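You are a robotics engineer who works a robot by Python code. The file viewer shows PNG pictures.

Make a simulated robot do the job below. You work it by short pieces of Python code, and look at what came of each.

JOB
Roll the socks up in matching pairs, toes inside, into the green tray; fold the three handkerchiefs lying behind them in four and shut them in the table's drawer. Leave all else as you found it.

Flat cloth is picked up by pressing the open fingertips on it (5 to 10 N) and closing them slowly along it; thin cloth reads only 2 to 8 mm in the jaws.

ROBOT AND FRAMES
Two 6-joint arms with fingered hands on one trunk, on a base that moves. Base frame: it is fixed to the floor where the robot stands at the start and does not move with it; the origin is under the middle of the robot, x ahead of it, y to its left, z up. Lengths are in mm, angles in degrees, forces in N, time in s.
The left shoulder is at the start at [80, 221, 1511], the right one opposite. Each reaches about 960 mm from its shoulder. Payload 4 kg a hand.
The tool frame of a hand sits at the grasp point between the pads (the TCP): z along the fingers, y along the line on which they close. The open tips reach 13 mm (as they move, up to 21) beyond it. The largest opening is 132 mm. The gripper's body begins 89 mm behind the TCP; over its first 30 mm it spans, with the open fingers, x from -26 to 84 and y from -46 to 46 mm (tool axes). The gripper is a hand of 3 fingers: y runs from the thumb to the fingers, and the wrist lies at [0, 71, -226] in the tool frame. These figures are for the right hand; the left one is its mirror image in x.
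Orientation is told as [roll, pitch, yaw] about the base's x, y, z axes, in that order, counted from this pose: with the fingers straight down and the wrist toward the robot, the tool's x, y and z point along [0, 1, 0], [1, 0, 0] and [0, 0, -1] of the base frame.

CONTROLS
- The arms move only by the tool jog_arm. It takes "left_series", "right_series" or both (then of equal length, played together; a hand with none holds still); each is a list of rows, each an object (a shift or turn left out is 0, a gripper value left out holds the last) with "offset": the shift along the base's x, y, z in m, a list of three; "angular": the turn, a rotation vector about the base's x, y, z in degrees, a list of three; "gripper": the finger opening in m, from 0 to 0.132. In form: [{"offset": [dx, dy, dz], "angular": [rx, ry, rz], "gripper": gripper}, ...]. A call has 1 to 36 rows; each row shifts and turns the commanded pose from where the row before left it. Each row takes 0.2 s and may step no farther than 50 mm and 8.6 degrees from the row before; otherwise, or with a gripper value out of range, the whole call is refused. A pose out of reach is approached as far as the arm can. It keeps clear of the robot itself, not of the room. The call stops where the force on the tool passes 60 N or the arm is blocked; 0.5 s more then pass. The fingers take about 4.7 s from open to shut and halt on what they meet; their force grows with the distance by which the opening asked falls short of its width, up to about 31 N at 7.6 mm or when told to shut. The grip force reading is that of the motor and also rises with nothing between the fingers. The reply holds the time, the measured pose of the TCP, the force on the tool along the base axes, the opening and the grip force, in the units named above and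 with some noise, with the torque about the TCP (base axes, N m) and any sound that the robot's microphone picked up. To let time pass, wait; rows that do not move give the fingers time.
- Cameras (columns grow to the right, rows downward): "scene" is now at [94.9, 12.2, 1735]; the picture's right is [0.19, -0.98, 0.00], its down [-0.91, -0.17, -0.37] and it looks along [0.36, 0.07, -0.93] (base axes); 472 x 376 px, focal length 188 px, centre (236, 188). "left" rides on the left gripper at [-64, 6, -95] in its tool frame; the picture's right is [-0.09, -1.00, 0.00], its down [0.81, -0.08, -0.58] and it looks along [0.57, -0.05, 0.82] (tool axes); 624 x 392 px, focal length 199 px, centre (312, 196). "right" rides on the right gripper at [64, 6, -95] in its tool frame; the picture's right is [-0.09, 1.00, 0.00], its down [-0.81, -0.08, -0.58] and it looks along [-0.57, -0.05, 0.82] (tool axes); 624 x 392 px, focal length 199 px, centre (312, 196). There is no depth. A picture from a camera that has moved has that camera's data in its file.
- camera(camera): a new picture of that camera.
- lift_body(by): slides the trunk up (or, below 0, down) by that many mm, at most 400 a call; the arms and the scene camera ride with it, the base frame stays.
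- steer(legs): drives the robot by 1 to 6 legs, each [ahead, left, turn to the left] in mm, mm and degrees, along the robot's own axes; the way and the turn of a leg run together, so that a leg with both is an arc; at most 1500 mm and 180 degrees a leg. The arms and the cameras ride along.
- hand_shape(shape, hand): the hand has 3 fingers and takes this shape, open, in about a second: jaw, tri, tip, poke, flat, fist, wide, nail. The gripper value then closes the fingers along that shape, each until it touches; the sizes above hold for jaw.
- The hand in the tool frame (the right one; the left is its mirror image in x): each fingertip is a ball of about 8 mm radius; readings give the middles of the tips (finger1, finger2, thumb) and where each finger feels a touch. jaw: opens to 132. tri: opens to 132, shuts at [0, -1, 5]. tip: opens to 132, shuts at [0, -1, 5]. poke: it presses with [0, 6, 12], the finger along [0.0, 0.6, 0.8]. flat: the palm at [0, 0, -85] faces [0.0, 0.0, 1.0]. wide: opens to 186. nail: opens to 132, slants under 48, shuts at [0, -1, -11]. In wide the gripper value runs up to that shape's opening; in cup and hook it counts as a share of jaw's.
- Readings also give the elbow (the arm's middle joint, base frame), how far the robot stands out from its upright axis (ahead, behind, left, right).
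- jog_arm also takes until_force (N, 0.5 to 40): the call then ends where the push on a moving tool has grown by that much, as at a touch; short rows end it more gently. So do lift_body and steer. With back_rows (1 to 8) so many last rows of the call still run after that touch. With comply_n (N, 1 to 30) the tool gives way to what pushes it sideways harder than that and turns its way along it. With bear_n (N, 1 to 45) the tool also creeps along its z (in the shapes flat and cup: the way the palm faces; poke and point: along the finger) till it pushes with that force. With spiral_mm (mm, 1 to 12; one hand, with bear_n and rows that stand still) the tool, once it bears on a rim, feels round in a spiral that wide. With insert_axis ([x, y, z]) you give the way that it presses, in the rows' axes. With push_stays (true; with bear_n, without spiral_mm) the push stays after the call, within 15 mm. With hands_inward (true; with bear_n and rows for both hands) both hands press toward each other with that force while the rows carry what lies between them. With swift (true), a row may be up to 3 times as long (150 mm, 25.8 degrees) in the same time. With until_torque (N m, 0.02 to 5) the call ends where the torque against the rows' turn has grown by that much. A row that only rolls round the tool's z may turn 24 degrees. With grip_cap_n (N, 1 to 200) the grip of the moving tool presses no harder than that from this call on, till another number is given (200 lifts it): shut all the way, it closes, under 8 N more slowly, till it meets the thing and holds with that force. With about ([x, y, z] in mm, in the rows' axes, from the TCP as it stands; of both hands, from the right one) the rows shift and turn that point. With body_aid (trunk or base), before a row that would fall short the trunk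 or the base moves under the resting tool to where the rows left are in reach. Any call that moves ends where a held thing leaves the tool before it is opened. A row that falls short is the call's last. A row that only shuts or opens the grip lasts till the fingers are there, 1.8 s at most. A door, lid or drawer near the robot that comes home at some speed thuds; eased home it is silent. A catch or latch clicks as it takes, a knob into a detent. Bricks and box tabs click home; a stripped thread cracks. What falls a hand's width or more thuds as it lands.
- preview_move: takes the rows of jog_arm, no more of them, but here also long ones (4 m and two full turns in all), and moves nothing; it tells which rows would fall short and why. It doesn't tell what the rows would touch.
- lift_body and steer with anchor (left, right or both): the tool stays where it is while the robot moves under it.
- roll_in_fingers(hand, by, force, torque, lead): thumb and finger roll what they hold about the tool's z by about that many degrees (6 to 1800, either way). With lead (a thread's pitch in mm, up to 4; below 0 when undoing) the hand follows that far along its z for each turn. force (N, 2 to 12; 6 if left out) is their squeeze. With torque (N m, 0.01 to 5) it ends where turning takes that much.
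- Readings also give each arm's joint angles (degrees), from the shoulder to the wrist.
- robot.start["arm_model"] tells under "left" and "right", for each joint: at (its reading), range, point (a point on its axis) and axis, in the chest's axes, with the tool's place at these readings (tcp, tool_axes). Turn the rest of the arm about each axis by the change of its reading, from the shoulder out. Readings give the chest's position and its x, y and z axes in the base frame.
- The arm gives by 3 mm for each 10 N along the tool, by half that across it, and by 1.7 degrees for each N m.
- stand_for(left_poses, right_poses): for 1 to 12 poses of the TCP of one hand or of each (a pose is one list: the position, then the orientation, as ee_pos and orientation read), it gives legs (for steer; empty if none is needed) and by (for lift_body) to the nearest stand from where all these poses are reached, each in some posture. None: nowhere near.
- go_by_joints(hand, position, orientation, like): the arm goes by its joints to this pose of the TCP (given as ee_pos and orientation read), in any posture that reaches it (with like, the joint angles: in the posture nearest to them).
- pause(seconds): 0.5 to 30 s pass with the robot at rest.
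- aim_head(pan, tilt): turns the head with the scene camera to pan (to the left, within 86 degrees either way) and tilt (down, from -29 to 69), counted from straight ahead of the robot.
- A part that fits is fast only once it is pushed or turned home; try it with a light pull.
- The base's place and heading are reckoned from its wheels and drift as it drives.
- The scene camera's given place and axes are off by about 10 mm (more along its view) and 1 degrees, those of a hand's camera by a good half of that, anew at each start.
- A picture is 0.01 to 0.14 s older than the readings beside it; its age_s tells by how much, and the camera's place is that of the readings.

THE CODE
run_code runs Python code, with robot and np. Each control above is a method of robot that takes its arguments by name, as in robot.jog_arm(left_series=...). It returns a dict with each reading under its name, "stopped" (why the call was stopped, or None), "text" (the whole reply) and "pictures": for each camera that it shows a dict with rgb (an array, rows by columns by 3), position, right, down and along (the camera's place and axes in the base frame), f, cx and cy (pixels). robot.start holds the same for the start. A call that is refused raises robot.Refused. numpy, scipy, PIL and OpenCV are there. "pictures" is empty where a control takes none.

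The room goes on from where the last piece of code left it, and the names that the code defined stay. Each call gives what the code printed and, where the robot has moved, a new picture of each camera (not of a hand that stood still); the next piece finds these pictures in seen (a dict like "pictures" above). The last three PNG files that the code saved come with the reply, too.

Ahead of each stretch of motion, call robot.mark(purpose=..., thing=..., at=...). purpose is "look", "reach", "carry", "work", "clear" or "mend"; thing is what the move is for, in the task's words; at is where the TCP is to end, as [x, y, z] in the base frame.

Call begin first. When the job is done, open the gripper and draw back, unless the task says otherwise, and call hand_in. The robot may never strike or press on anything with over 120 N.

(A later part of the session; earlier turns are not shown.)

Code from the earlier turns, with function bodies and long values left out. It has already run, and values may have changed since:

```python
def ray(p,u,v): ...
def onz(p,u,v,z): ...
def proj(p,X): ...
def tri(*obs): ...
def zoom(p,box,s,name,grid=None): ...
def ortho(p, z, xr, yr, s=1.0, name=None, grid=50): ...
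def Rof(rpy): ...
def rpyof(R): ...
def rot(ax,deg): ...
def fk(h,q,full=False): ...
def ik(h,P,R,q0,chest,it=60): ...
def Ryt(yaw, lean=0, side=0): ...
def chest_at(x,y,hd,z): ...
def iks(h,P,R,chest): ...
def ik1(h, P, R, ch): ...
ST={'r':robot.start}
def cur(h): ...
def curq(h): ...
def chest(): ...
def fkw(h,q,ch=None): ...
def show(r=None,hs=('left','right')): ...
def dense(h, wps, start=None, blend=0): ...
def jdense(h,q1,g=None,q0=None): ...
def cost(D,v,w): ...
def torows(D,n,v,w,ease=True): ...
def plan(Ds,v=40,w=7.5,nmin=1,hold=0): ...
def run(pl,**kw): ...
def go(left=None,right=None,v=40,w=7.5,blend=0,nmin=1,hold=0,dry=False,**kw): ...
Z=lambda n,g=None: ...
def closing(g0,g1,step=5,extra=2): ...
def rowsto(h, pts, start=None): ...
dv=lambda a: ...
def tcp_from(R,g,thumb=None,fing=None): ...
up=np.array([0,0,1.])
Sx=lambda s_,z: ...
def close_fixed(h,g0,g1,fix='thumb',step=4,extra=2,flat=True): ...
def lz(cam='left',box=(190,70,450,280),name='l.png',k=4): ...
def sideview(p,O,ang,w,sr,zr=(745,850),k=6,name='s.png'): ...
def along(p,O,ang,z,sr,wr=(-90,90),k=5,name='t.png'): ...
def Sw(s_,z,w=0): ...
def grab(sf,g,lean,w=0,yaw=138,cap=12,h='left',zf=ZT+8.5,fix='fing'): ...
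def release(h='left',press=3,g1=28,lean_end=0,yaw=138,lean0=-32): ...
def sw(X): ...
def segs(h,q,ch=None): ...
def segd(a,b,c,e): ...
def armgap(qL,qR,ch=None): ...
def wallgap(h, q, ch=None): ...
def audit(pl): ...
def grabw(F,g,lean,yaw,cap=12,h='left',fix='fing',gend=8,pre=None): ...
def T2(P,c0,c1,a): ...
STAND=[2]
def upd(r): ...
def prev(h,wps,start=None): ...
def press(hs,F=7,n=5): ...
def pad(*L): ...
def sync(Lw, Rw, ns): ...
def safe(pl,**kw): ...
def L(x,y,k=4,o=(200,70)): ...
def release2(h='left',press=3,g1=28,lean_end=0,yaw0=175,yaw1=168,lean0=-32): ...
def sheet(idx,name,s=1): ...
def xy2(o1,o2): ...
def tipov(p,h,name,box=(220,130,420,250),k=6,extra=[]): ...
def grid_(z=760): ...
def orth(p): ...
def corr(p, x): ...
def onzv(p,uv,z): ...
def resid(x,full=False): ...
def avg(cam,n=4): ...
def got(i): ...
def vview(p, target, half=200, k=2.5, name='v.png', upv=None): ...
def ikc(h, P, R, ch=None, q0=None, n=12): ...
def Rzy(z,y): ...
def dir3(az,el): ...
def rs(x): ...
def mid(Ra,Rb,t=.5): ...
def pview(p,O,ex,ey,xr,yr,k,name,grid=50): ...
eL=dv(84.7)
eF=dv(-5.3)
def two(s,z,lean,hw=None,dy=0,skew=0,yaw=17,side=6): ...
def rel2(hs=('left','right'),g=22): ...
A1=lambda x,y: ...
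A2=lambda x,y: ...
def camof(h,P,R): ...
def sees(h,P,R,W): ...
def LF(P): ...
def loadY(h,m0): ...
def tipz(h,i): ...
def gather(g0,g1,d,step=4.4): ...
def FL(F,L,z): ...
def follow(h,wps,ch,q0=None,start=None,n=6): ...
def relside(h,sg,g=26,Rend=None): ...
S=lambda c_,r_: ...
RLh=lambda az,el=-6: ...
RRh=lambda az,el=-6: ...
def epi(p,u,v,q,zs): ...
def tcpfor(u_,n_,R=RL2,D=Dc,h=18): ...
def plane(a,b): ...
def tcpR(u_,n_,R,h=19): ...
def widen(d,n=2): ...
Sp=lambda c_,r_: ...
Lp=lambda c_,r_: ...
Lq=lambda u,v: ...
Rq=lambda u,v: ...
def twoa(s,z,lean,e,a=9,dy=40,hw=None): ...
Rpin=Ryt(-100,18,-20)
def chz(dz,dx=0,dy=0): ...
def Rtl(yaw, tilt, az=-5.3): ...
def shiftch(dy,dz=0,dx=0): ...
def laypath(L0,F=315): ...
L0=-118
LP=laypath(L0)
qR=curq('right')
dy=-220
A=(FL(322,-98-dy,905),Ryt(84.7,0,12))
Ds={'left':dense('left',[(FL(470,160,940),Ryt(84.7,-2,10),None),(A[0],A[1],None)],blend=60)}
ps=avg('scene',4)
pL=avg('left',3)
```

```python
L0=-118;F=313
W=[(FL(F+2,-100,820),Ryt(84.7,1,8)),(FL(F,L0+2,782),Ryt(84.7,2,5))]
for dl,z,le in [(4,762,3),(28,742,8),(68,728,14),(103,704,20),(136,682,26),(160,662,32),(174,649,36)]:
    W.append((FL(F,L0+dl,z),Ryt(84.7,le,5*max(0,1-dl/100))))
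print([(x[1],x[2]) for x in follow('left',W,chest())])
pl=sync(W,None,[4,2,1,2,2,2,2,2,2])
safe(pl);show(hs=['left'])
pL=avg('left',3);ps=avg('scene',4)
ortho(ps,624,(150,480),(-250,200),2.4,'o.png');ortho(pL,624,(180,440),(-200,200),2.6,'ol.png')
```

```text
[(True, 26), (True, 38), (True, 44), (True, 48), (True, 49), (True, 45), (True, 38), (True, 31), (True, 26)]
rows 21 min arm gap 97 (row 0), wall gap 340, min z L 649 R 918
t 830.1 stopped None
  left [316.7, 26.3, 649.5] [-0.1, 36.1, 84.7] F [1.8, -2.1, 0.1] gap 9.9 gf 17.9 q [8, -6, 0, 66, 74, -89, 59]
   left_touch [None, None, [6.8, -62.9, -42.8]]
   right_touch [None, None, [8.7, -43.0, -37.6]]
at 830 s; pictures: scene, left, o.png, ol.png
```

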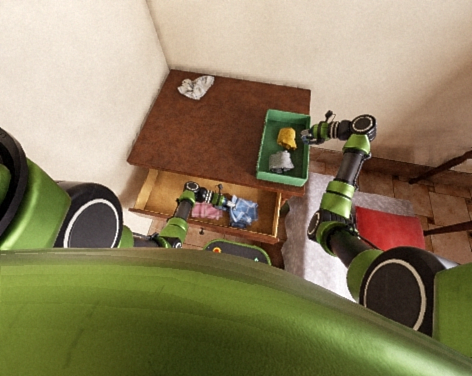

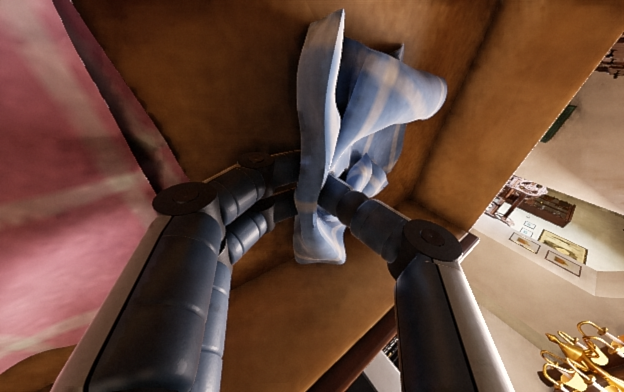

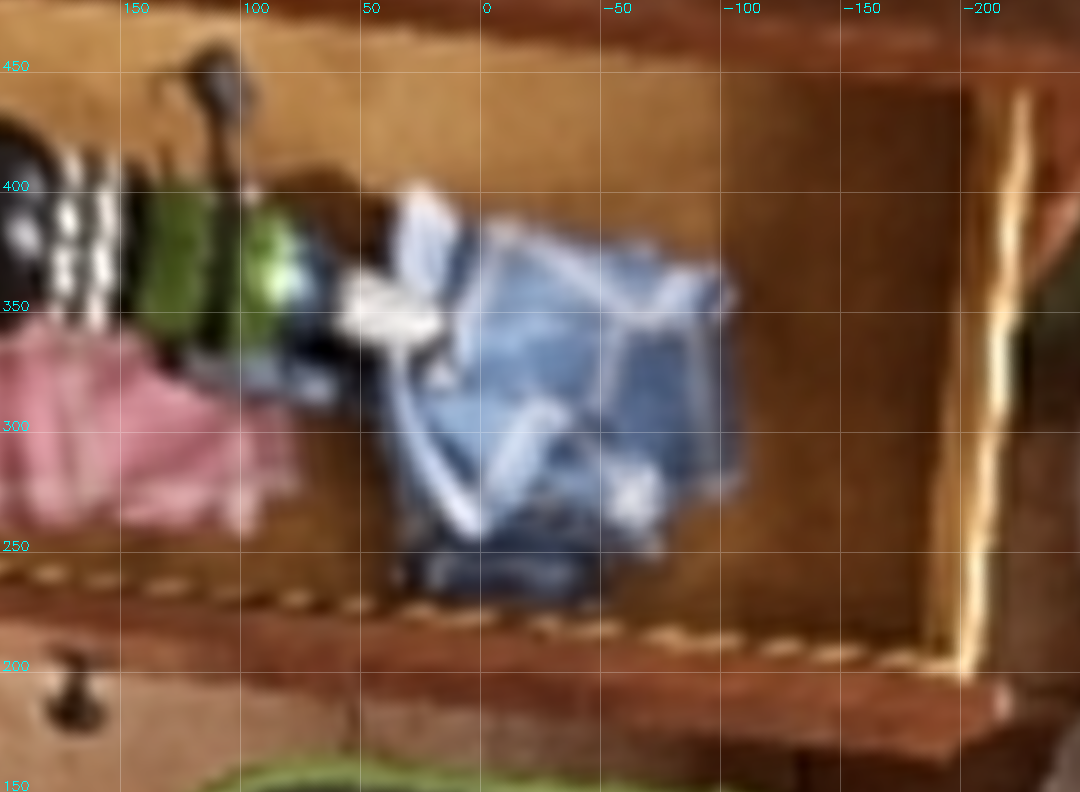

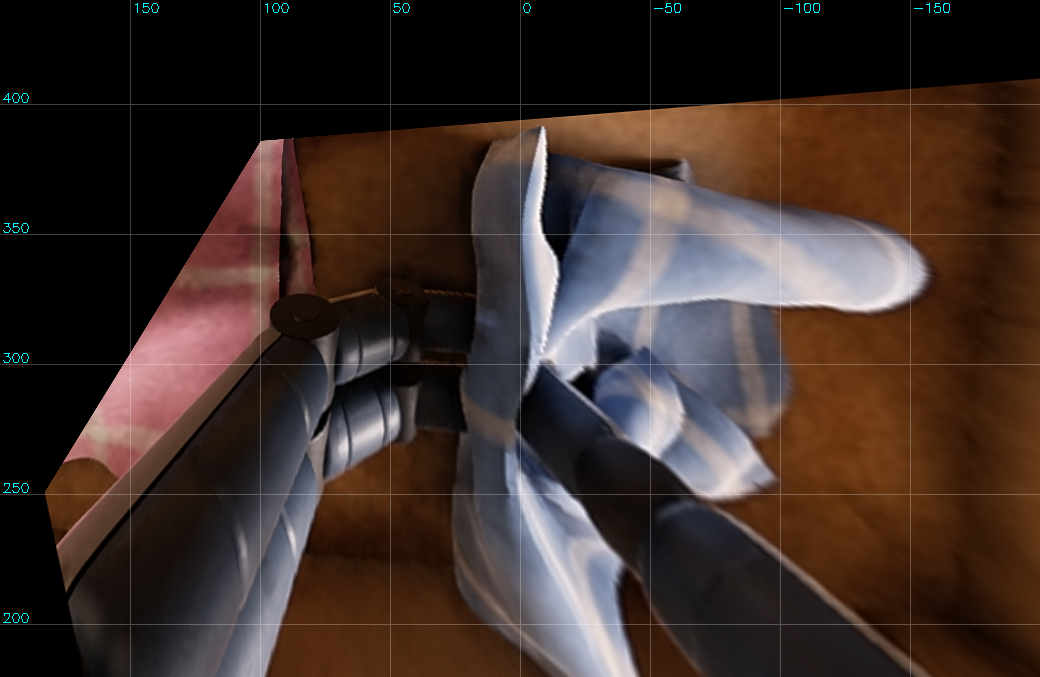

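```python
PL,RL_=cur('left')
robot.mark(purpose='clear',thing='blue handkerchief',at=(PL+eL*50+up*90).round().tolist())
o=lambda l,z:((eL*l+up*z)/1000).tolist()
rv=lambda a:(eF*a).tolist()
rows=[{'gripper':.016},{'gripper':.021,'offset':o(3,0)},{'gripper':.026,'offset':o(8,1)},{'offset':o(12,3)},{'offset':o(13,9)},{'offset':o(10,18)},
      {'offset':o(4,24),'angular':rv(4)},{'offset':o(0,26),'angular':rv(5)},{'offset':o(-4,22),'angular':rv(5)}]
upd(robot.jog_arm(left_series=rows));show(hs=['left'])
pL=avg('left',3);ps=avg('scene',4)
ortho(ps,624,(150,480),(-250,200),2.4,'o.png');ortho(pL,626,(180,440),(-200,200),2.6,'ol.png');zoom(pL,(250,0,560,260),3.2,'zl.png')
```

```text
t 833.0 stopped None
  left [320.9, 72.8, 752.2] [-0.1, 21.9, 84.8] F [1.2, -1.1, -0.4] gap 25.7 gf 0.1 q [9, -16, 0, 101, 61, -95, 82]
   left_touch [None, None, [6.8, -62.9, -42.8]]
   right_touch [None, None, [8.7, -43.0, -37.6]]
at 833 s; pictures: scene, left, o.png, ol.png, zl.png
```

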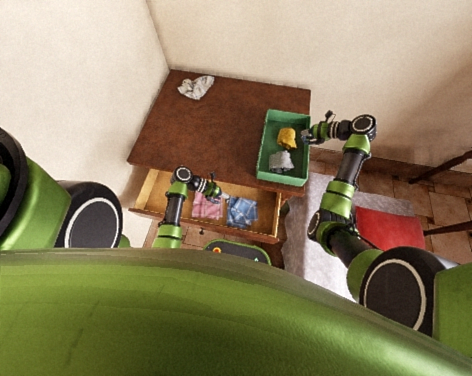

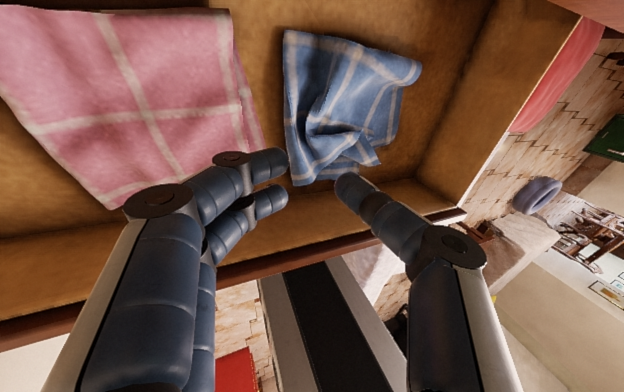

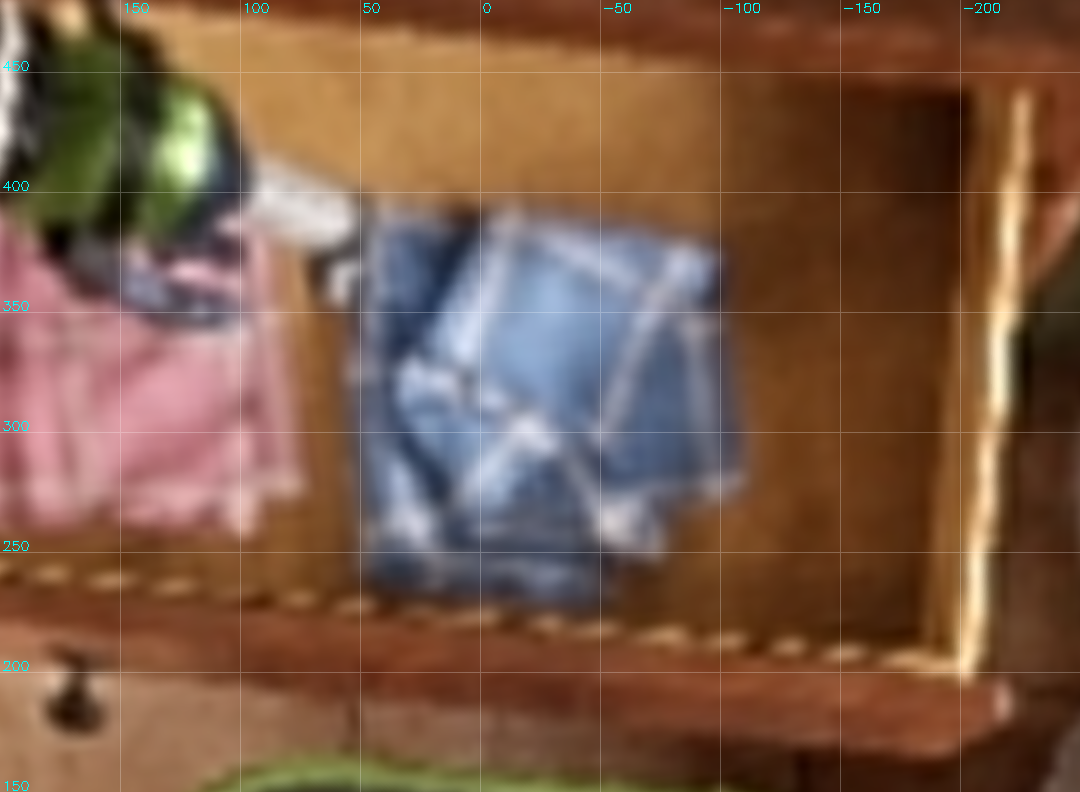

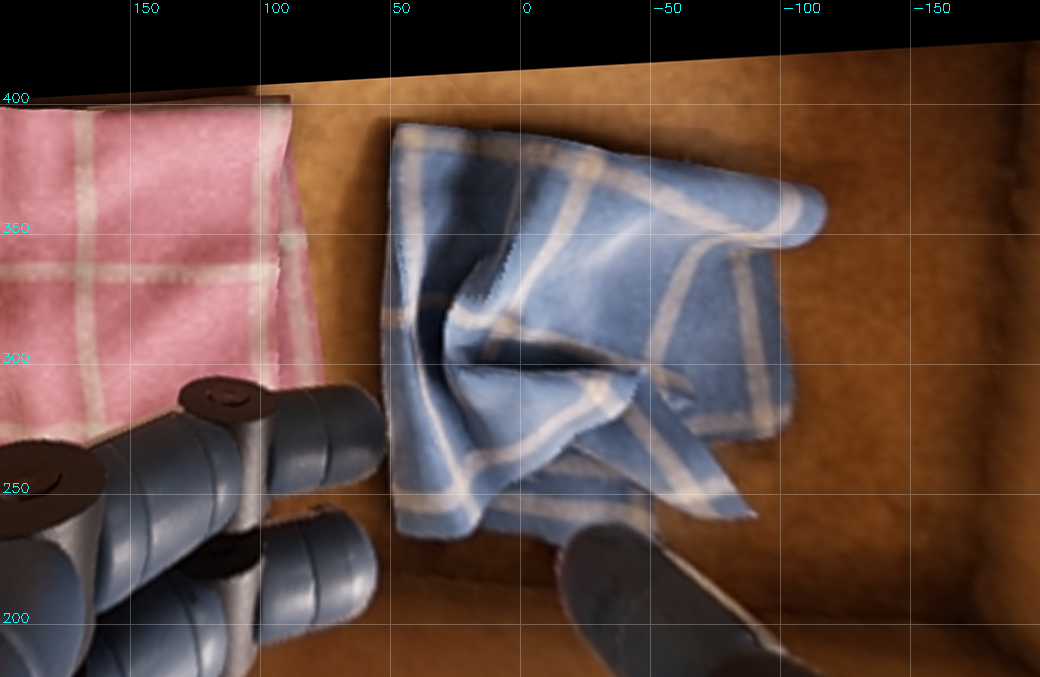

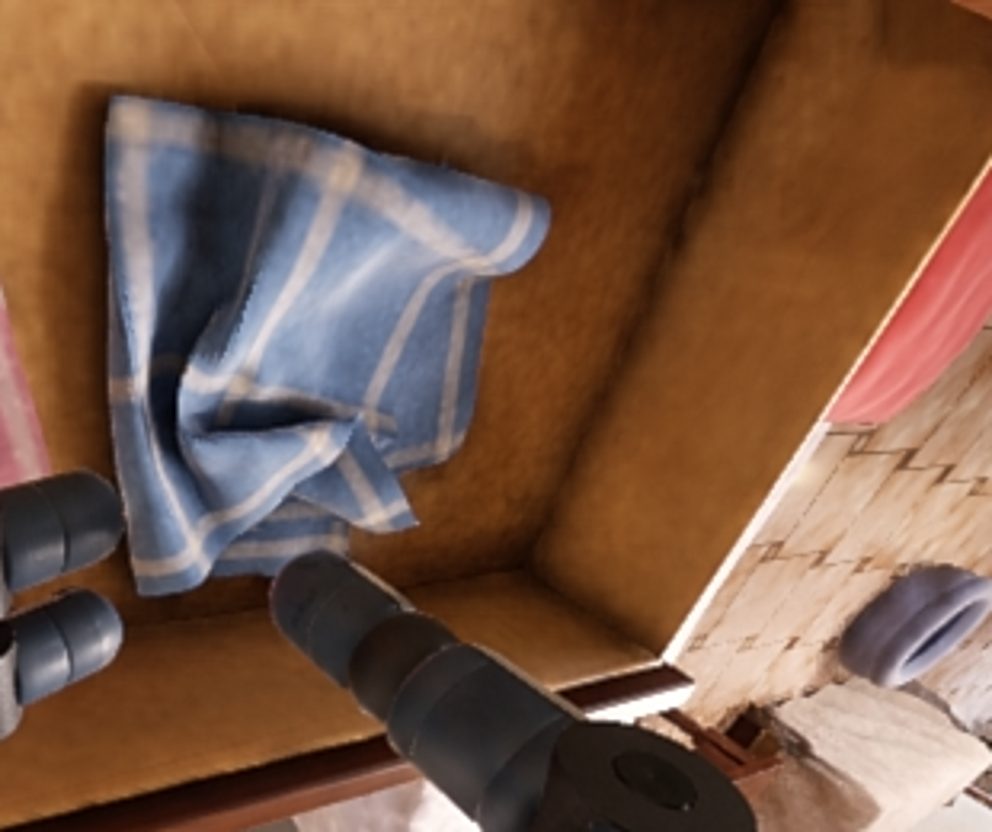

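```python
ps=avg('scene',8);pL=avg('left',6)
zoom(ps,(220,190,270,235),18,'zs.png');zoom(pL,(320,110,410,200),10,'zl.png')
print(ps['position'],pL['position'])
```

```text
[  44.76447653  -11.59334554 1588.77402246] [383.14849459 106.96862048 834.24011452]
at 833 s; pictures: zs.png, zl.png
```

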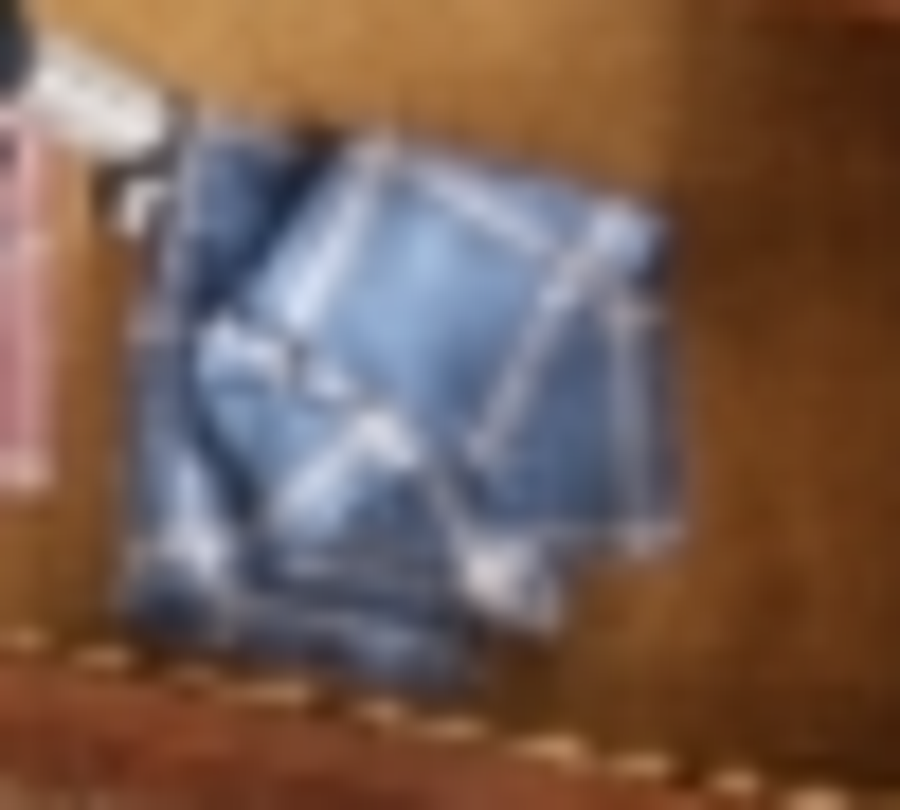

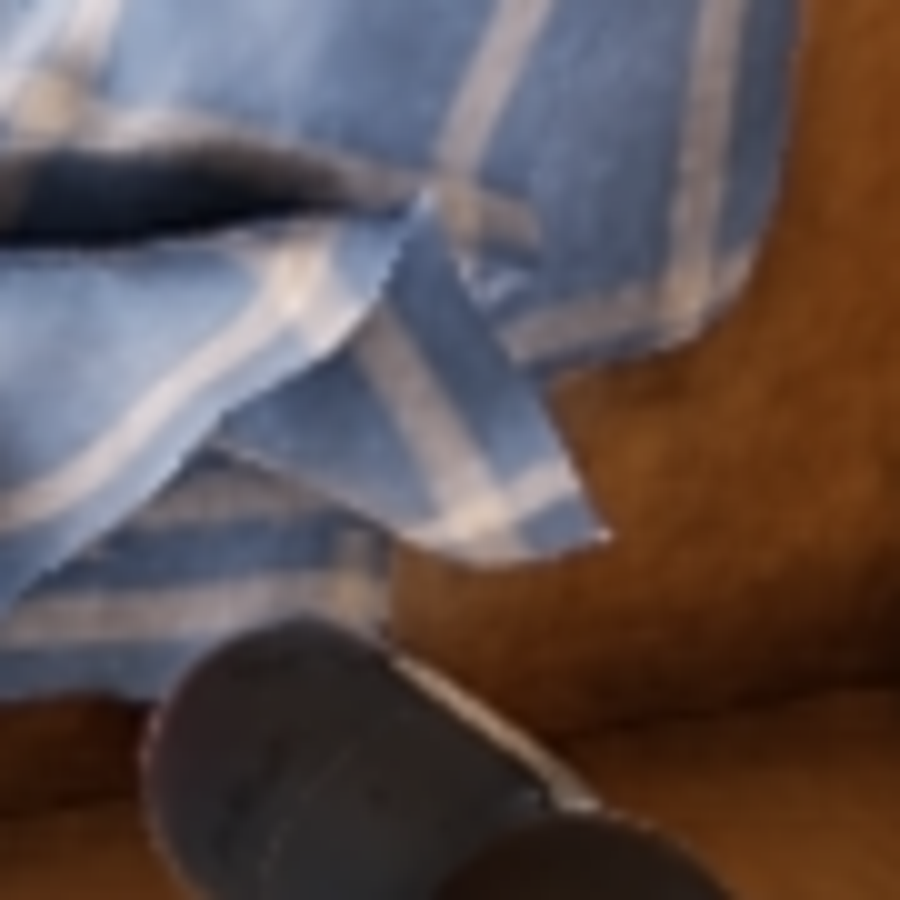

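```python
S=lambda a,b:(ps,220+a/18,190+b/18);Lc=lambda a,b:(pL,320+a/10,110+b/10)
for n,s,l in [('tip',S(562,632),Lc(610,538)),('cross',S(500,575),Lc(478,520)),('flute cross',S(378,425),Lc(298,275)),('flute tip',S(425,440),Lc(430,190)),('L3 corner',S(645,535),Lc(680,310))]:
    X,e=tri(s,l);print(n,X.round(),np.round(e,1),LF(X).round())
for z in (622,630,640,650): print(z,onz(*Lc(610,538),z).round(),onz(*Lc(478,520),z).round(),onz(*Lc(220,440),z).round(),onz(*Lc(430,190),z).round())
```

```text
tip [247. -78. 637.] [2.8 2.8] [254. -55.]
cross [258. -57. 638.] [1.5 1.5] [262. -32.]
flute cross [298. -19. 642.] [0.2 0.2] [298.   8.]
flute tip [300. -37. 636.] [4.6 4.6] [302.  -9.]
L3 corner [277. -98. 623.] [2.1 2.1] [285. -72.]
622 [239. -95. 622.] [247. -69. 622.] [267. -24. 622.] [297. -51. 622.]
630 [245. -87. 630.] [252. -62. 630.] [272. -19. 630.] [301. -45. 630.]
640 [251. -77. 640.] [259. -54. 640.] [277. -13. 640.] [305. -37. 640.]
650 [258. -68. 650.] [265. -46. 650.] [283.  -6. 650.] [309. -30. 650.]
at 833 s; pictures: none, as the robot has not moved
```

```python
Rc=Ryt(-101,30,5)
def tcp_for_finger(Pf,R,g): return np.array(Pf,float)-R@np.array([0,8+g/2,5])
g=40
Pf0=FL(258,-80,633);Pf1=FL(263,-42,632.5)
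T0=tcp_for_finger(Pf0,Rc,g);T1=tcp_for_finger(Pf1,Rc,g)
print(T0,T1,LF(T0),LF(T1))
W=[(np.array([400,-200,880.]),mid(cur('right')[1],Rc,.4)),(T0+[12,0,130],Rc),(T0+up*45,Rc),(T0,Rc),(T1,Rc)]
o=follow('right',W,chest());print(o)
print([round(armgap(curq('left'),np.array(x[0],float))) for x in o])
print(prev('right',W))
for nm,p in [('knuckle',(-28,68,-43)),('base',(-28,50,-89)),('body',(-28,46,-138)),('cam',(100,6,-95)),('wrist',(0,111,-226))]:
    X=T0+Rc@np.array(p);print(nm,LF(X).round(),X[2].round())
```

```text
[255.22539876 -82.44529303 651.26037535] [263.71410457 -45.06960744 650.76037535] [261.7 -58.5] [266.7 -20.5]
[([12, -5, 0, 112, 64, -99, 94], True, 16), ([0, -21, 0, 106, 70, -85, 92], True, 17), ([0, -19, 0, 90, 72, -81, 78], True, 31), ([0, -15, 0, 78, 73, -78, 71], True, 35), ([-10, -14, 0, 77, 77, -70, 73], True, 38)]
[238, 104, 113, 132, 97]
every row is in reach
knuckle [ 226. -136.] 657.0
base [ 230. -144.] 706.0
body [ 232. -165.] 750.0
cam [ 362. -122.] 722.0
wrist [ 253. -268.] 791.0
at 833 s; pictures: scene
```

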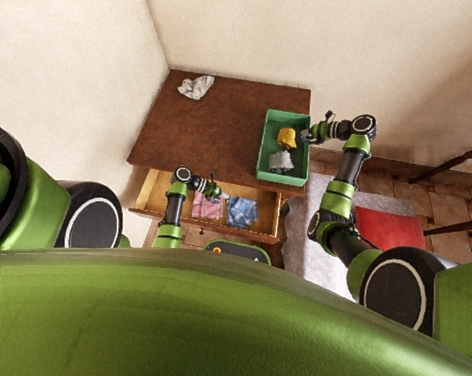

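```python
robot.mark(purpose='mend',thing='blue handkerchief (take it out by a corner to fold it anew)',at=T1.round().tolist())
Wg=[(W[0][0],W[0][1],g),(W[1][0],Rc,g),(T0+[3,0,50],Rc,g),(T0+up*14,Rc,g)]
safe(plan({'right':dense('right',Wg,blend=50)},v=36));show(hs=['right'])
pR=avg('right',5);pL=avg('left',3)
print([tipz('right',i) for i in range(3)])
zoom(pR,(170,80,420,260),4,'zr.png');zoom(pL,(300,90,480,230),5.5,'zl.png')
```

```text
rows 16 min arm gap 102 (row 12), wall gap 334, min z L 752 R 665
t 836.8 stopped None
  right [255.0, -82.0, 665.6] [-5.6, 30.0, -103.9] F [-0.4, 0.5, 2.0] gap 40.5 gf 0.1 q [0, -17, 0, 82, 73, -79, 73]
   left_touch [None, None, [6.8, -62.9, -42.8]]
   right_touch [None, None, [8.7, -43.0, -37.6]]
[array([ 261. , -105.1,  646.3]), array([ 237.4, -100.4,  648. ]), array([261.5, -54.7, 676.5])]
at 837 s; pictures: scene, right, zr.png, zl.png
```

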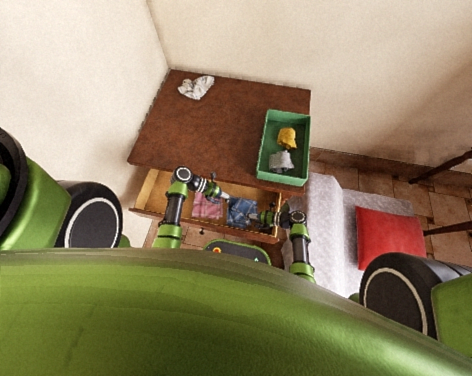

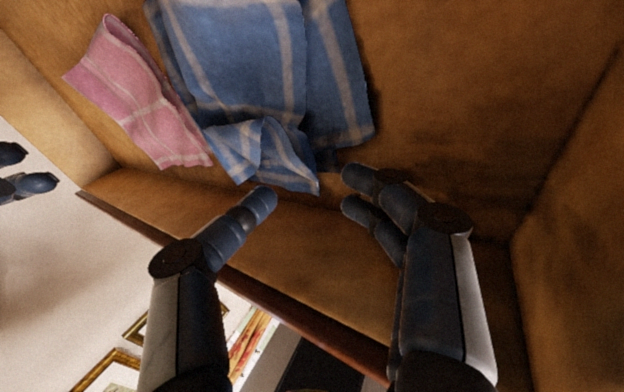

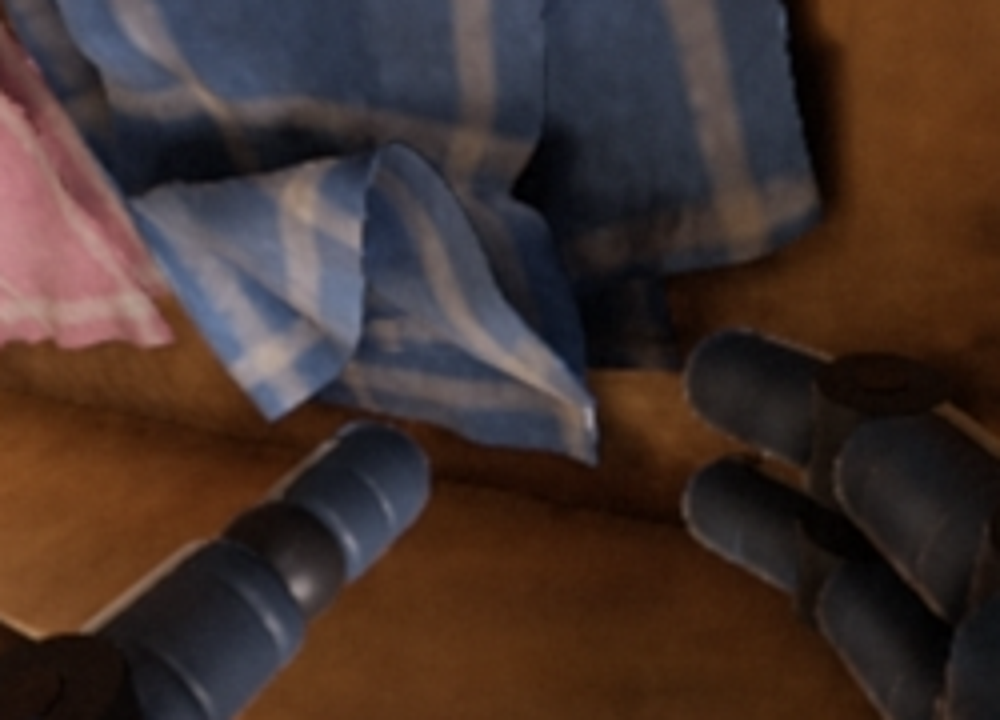

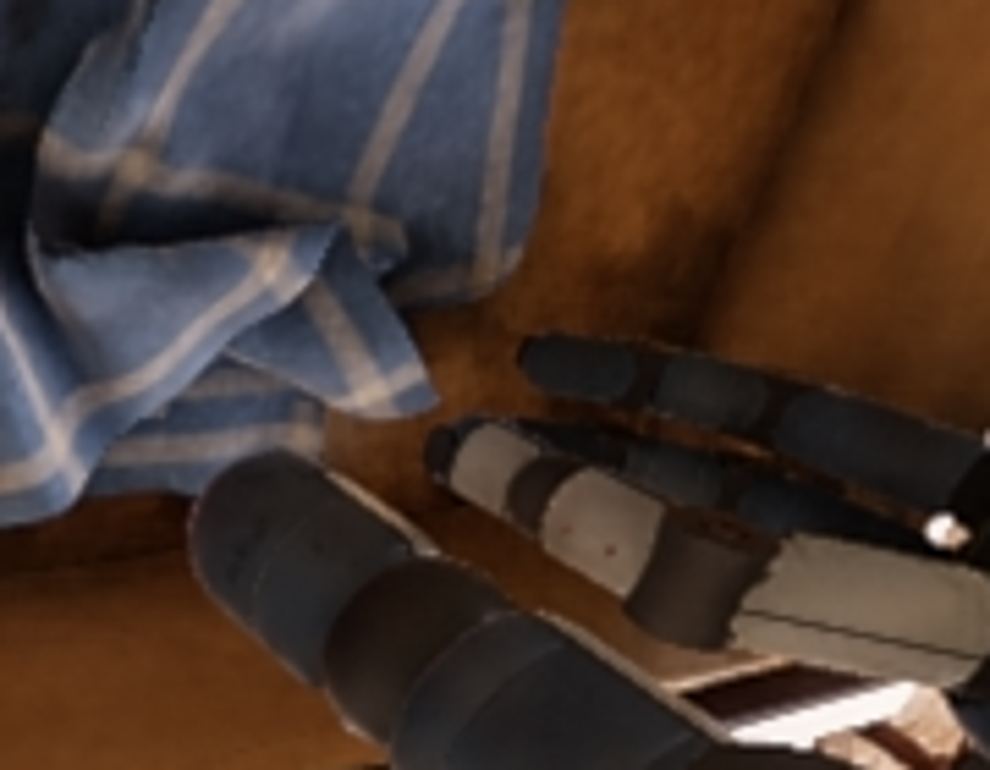

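```python
Rr=lambda a,b:(pR,170+a/4,80+b/4);Lq=lambda a,b:(pL,300+a/5.5,90+b/5.5)
for n,a,b in [('tip?',Rr(597,465),Lq(440,400)),('tip2?',Rr(595,405),Lq(440,400)),('flute tip',Rr(385,145),Lq(340,222)),('L3corner',Rr(820,215),Lq(520,275)),('cross',Rr(572,415),Lq(368,397)),('flutecross',Rr(303,200),Lq(265,268))]:
    X,e=tri(a,b);print(n,X.round(),np.round(e,1),LF(X).round())
print(onz(*Rr(670,365),622).round(),onz(*Rr(585,365),622).round())
tipov(pR,'right','zr.png',(220,100,400,240),6)
```

```text
tip? [248. -76. 644.] [6.2 6.2] [254. -53.]
tip2? [253. -75. 641.] [0.8 0.8] [258. -52.]
flute tip [300. -42. 633.] [0.3 0.3] [303. -14.]
L3corner [ 273. -112.  619.] [0.5 0.5] [283. -86.]
cross [247. -63. 631.] [4.2 4.2] [252. -39.]
flutecross [295. -20. 638.] [0.4 0.4] [295.   7.]
[248. -81. 622.] [249. -61. 622.]
at 837 s; pictures: zr.png
```

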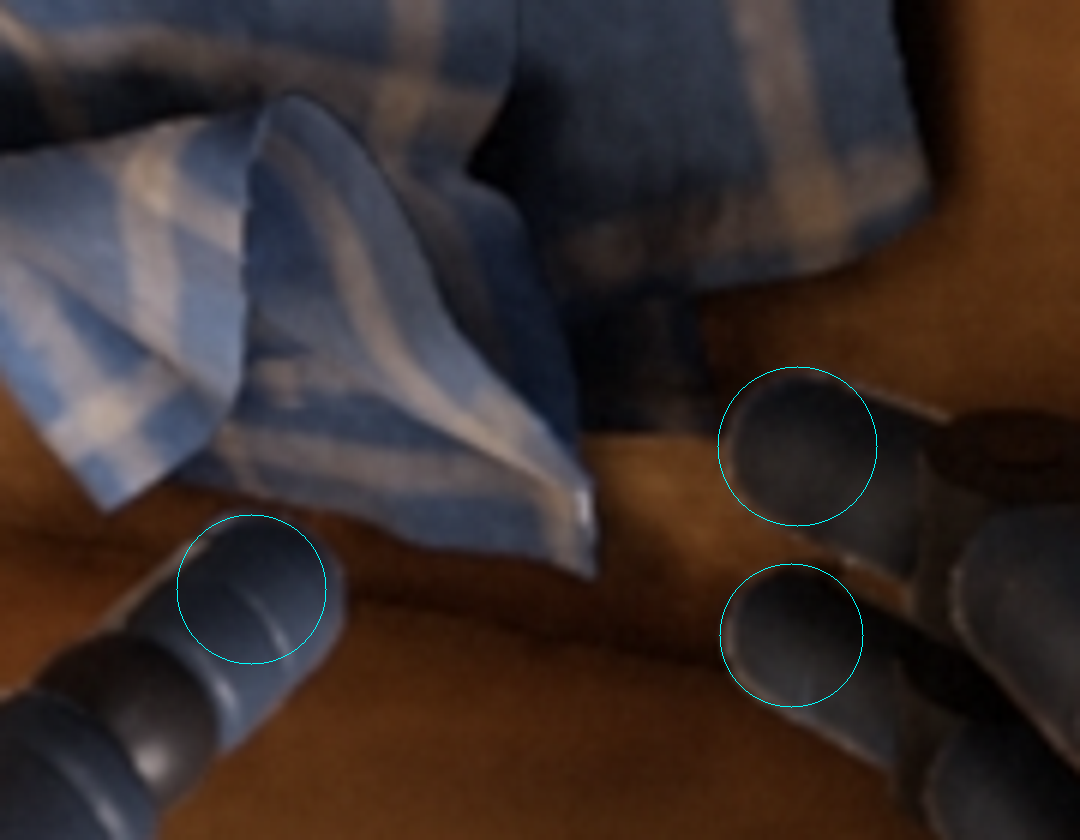

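```python
fm=(tipz('right',0)+tipz('right',1))/2;PR,RR_=cur('right');off=PR-fm
Fa=np.array([250,-98,634.]);Fb=np.array([254,-80,631.5]);Fc=np.array([258,-61,631.5])
pl=sync(None,[(Fa+off,Rc),(Fb+off,Rc),(Fc+off,Rc)],[2,2,2]);run(pl);show(hs=['right'])
print([tipz('right',i) for i in range(3)])
pR=avg('right',4);pL=avg('left',3)
zoom(pR,(210,90,410,250),5,'zr.png');zoom(pL,(300,90,480,230),5.5,'zl.png')
```

```text
t 838.8 stopped None
  right [263.6, -40.5, 649.6] [-6.2, 29.7, -104.2] F [-0.3, 0.1, 1.4] gap 40.5 gf 0.1 q [-11, -14, 0, 77, 77, -69, 73]
   left_touch [None, None, [6.8, -62.9, -42.8]]
   right_touch [None, None, [8.7, -43.0, -37.6]]
[array([269.4, -63.6, 630.3]), array([245.8, -58.9, 632.3]), array([270.2, -13.1, 660.4])]
at 839 s; pictures: scene, right, zr.png, zl.png
```

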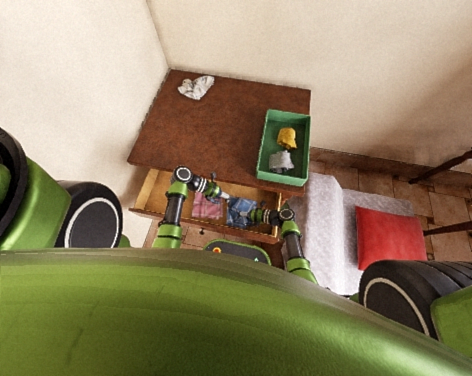

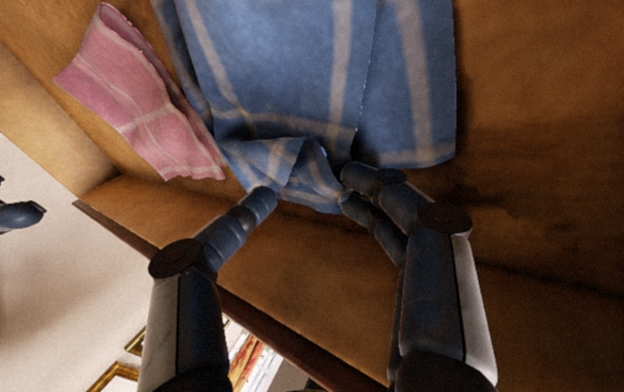

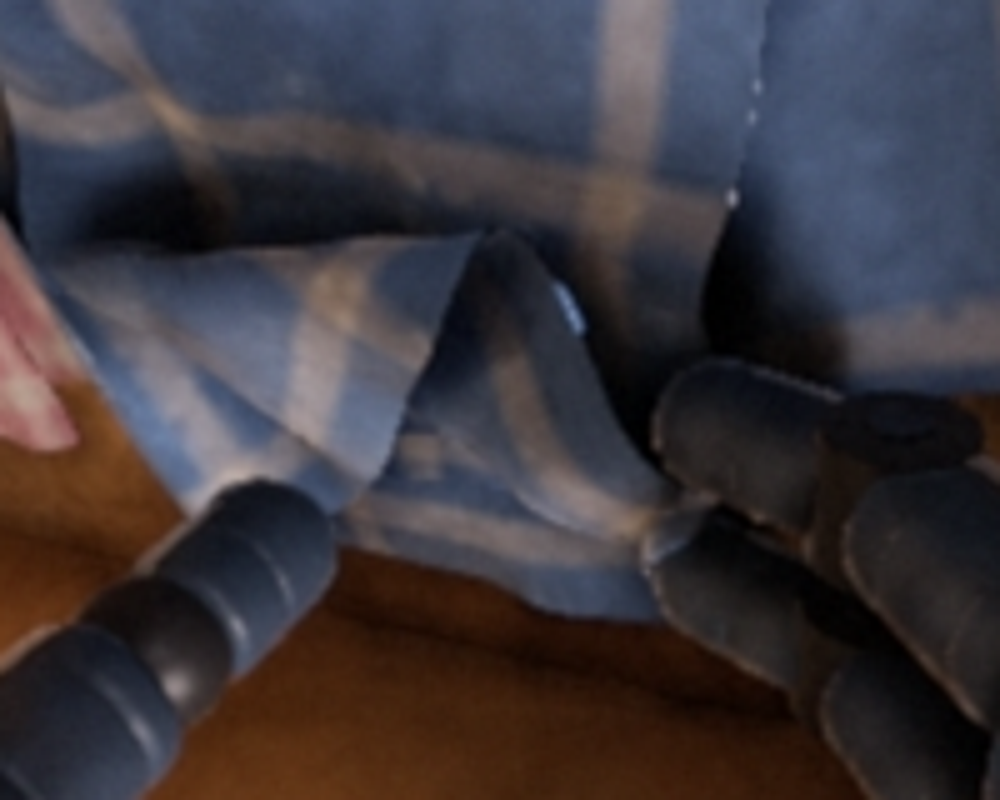

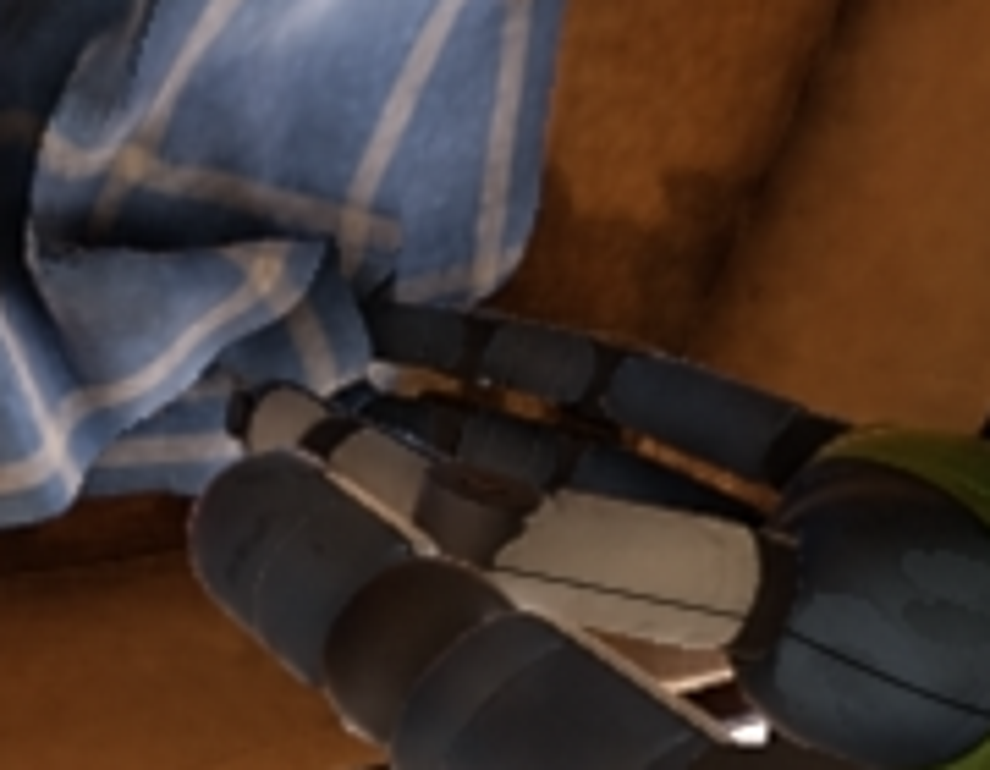

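```python
Ff=(tipz('right',0)+tipz('right',1))/2+[1,2,0.5]
pts=[]
for gg,le in [(36,27),(31,23),(26,20),(21,18),(16,17),(11,17),(6,17),(0,17),(0,17),(0,17),(0,17)]:
    R=Ryt(-101,le,5);pts.append((tcp_for_finger(Ff,R,gg),R,gg))
upd(robot.jog_arm(right_series=rowsto('right',pts),grip_cap_n=15));show(hs=['right'])
print([tipz('right',i) for i in range(3)])
pR=avg('right',4);pL=avg('left',3)
zoom(pR,(230,110,390,240),6,'zr.png');zoom(pL,(300,90,480,230),5.5,'zl.png')
```

```text
t 841.7 stopped None
  right [260.6, -52.7, 639.5] [-5.0, 17.3, -102.3] F [0.3, 0.6, 0.9] gap 0.0 gf 14.6 q [-17, -15, 0, 82, 64, -63, 85]
   left_touch [None, None, [6.8, -62.9, -42.8]]
   right_touch [None, None, [8.7, -43.0, -37.6]]
[array([271.5, -55.4, 631.7]), array([248.1, -50.5, 634.6]), array([261.4, -45.6, 636.2])]
at 842 s; pictures: scene, right, zr.png, zl.png
```

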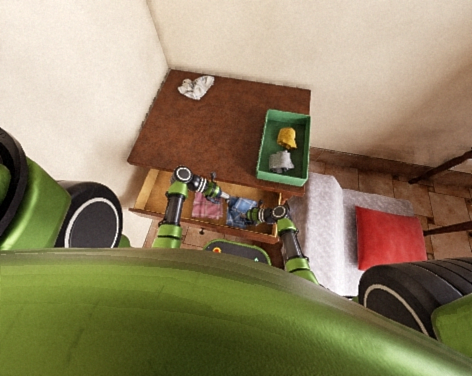

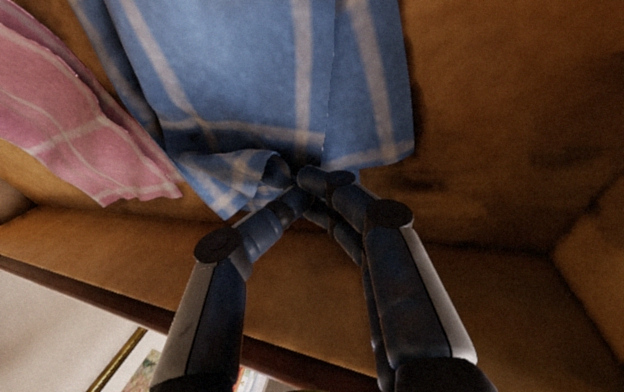

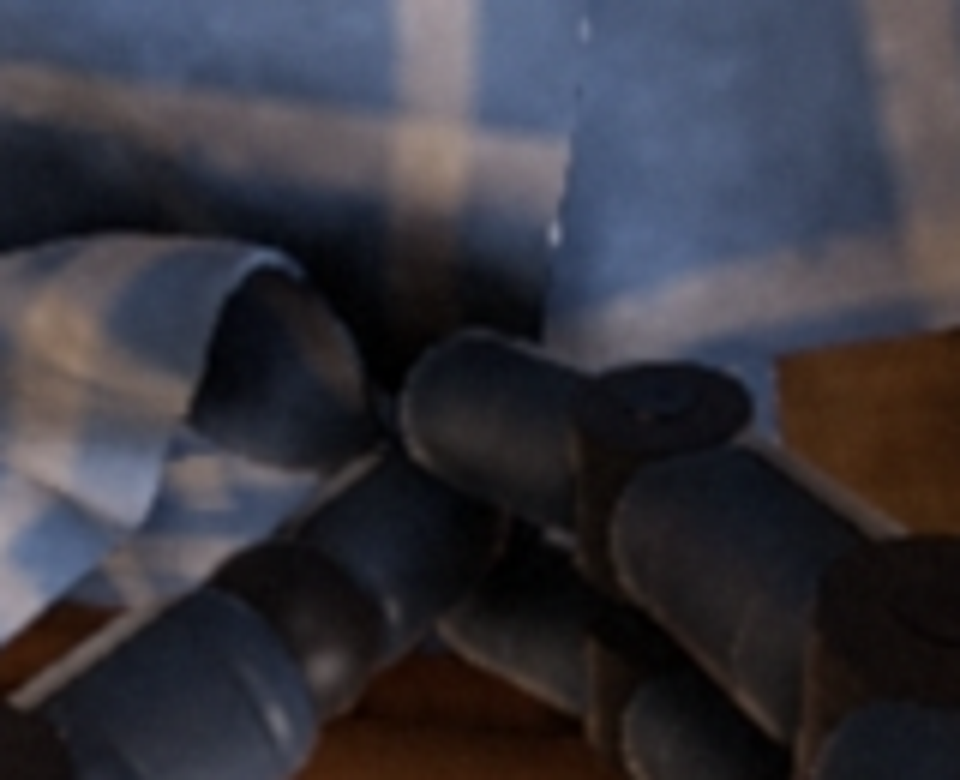

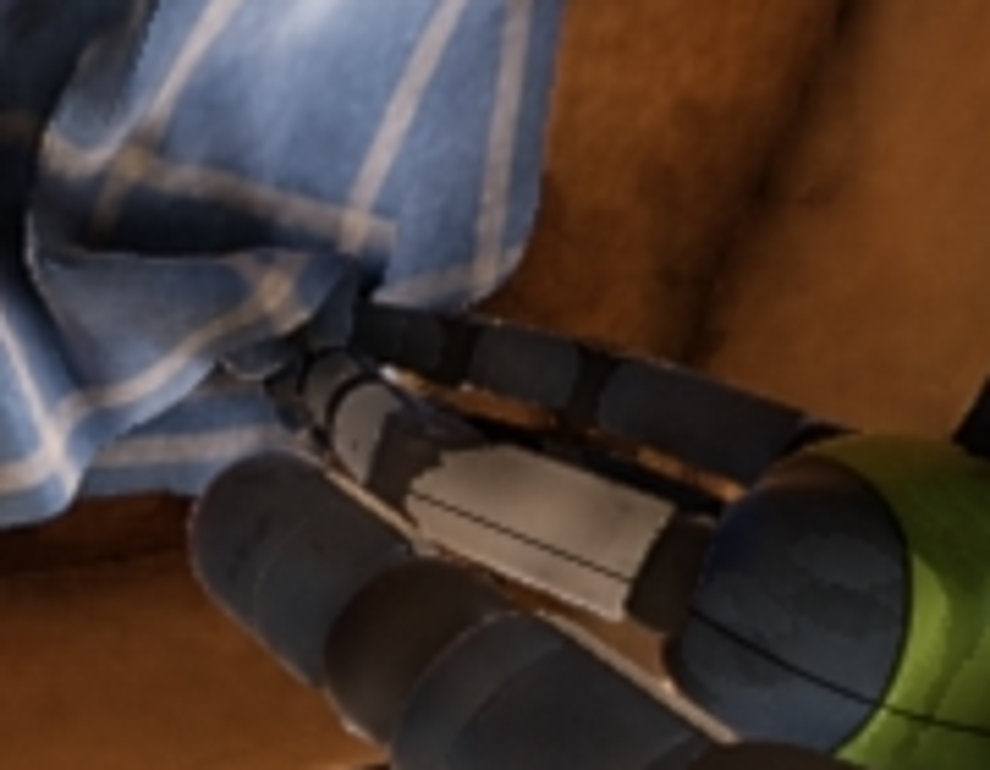

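```python
rows=[{'offset':((up*a+eF*b+eL*c)/1000).tolist()} for a,b,c in [(5,0,0),(9,1,0),(13,3,0),(16,5,-2),(18,7,-3),(18,8,-3),(14,6,-2)]]
upd(robot.jog_arm(right_series=rows));show(hs=['right'])
pR=avg('right',4);pL=avg('left',3)
zoom(pR,(200,70,400,250),5,'zr.png');zoom(pL,(260,10,560,250),3.4,'zl.png')
```

```text
t 843.7 stopped None
  right [289.9, -65.9, 732.4] [-5.0, 17.2, -102.3] F [-0.3, 0.6, 0.6] gap 0.0 gf 15.0 q [-13, -16, 0, 100, 58, -75, 98]
   left_touch [None, None, [6.8, -62.9, -42.8]]
   right_touch [None, None, [8.7, -43.0, -37.6]]
at 844 s; pictures: scene, right, zr.png, zl.png
```

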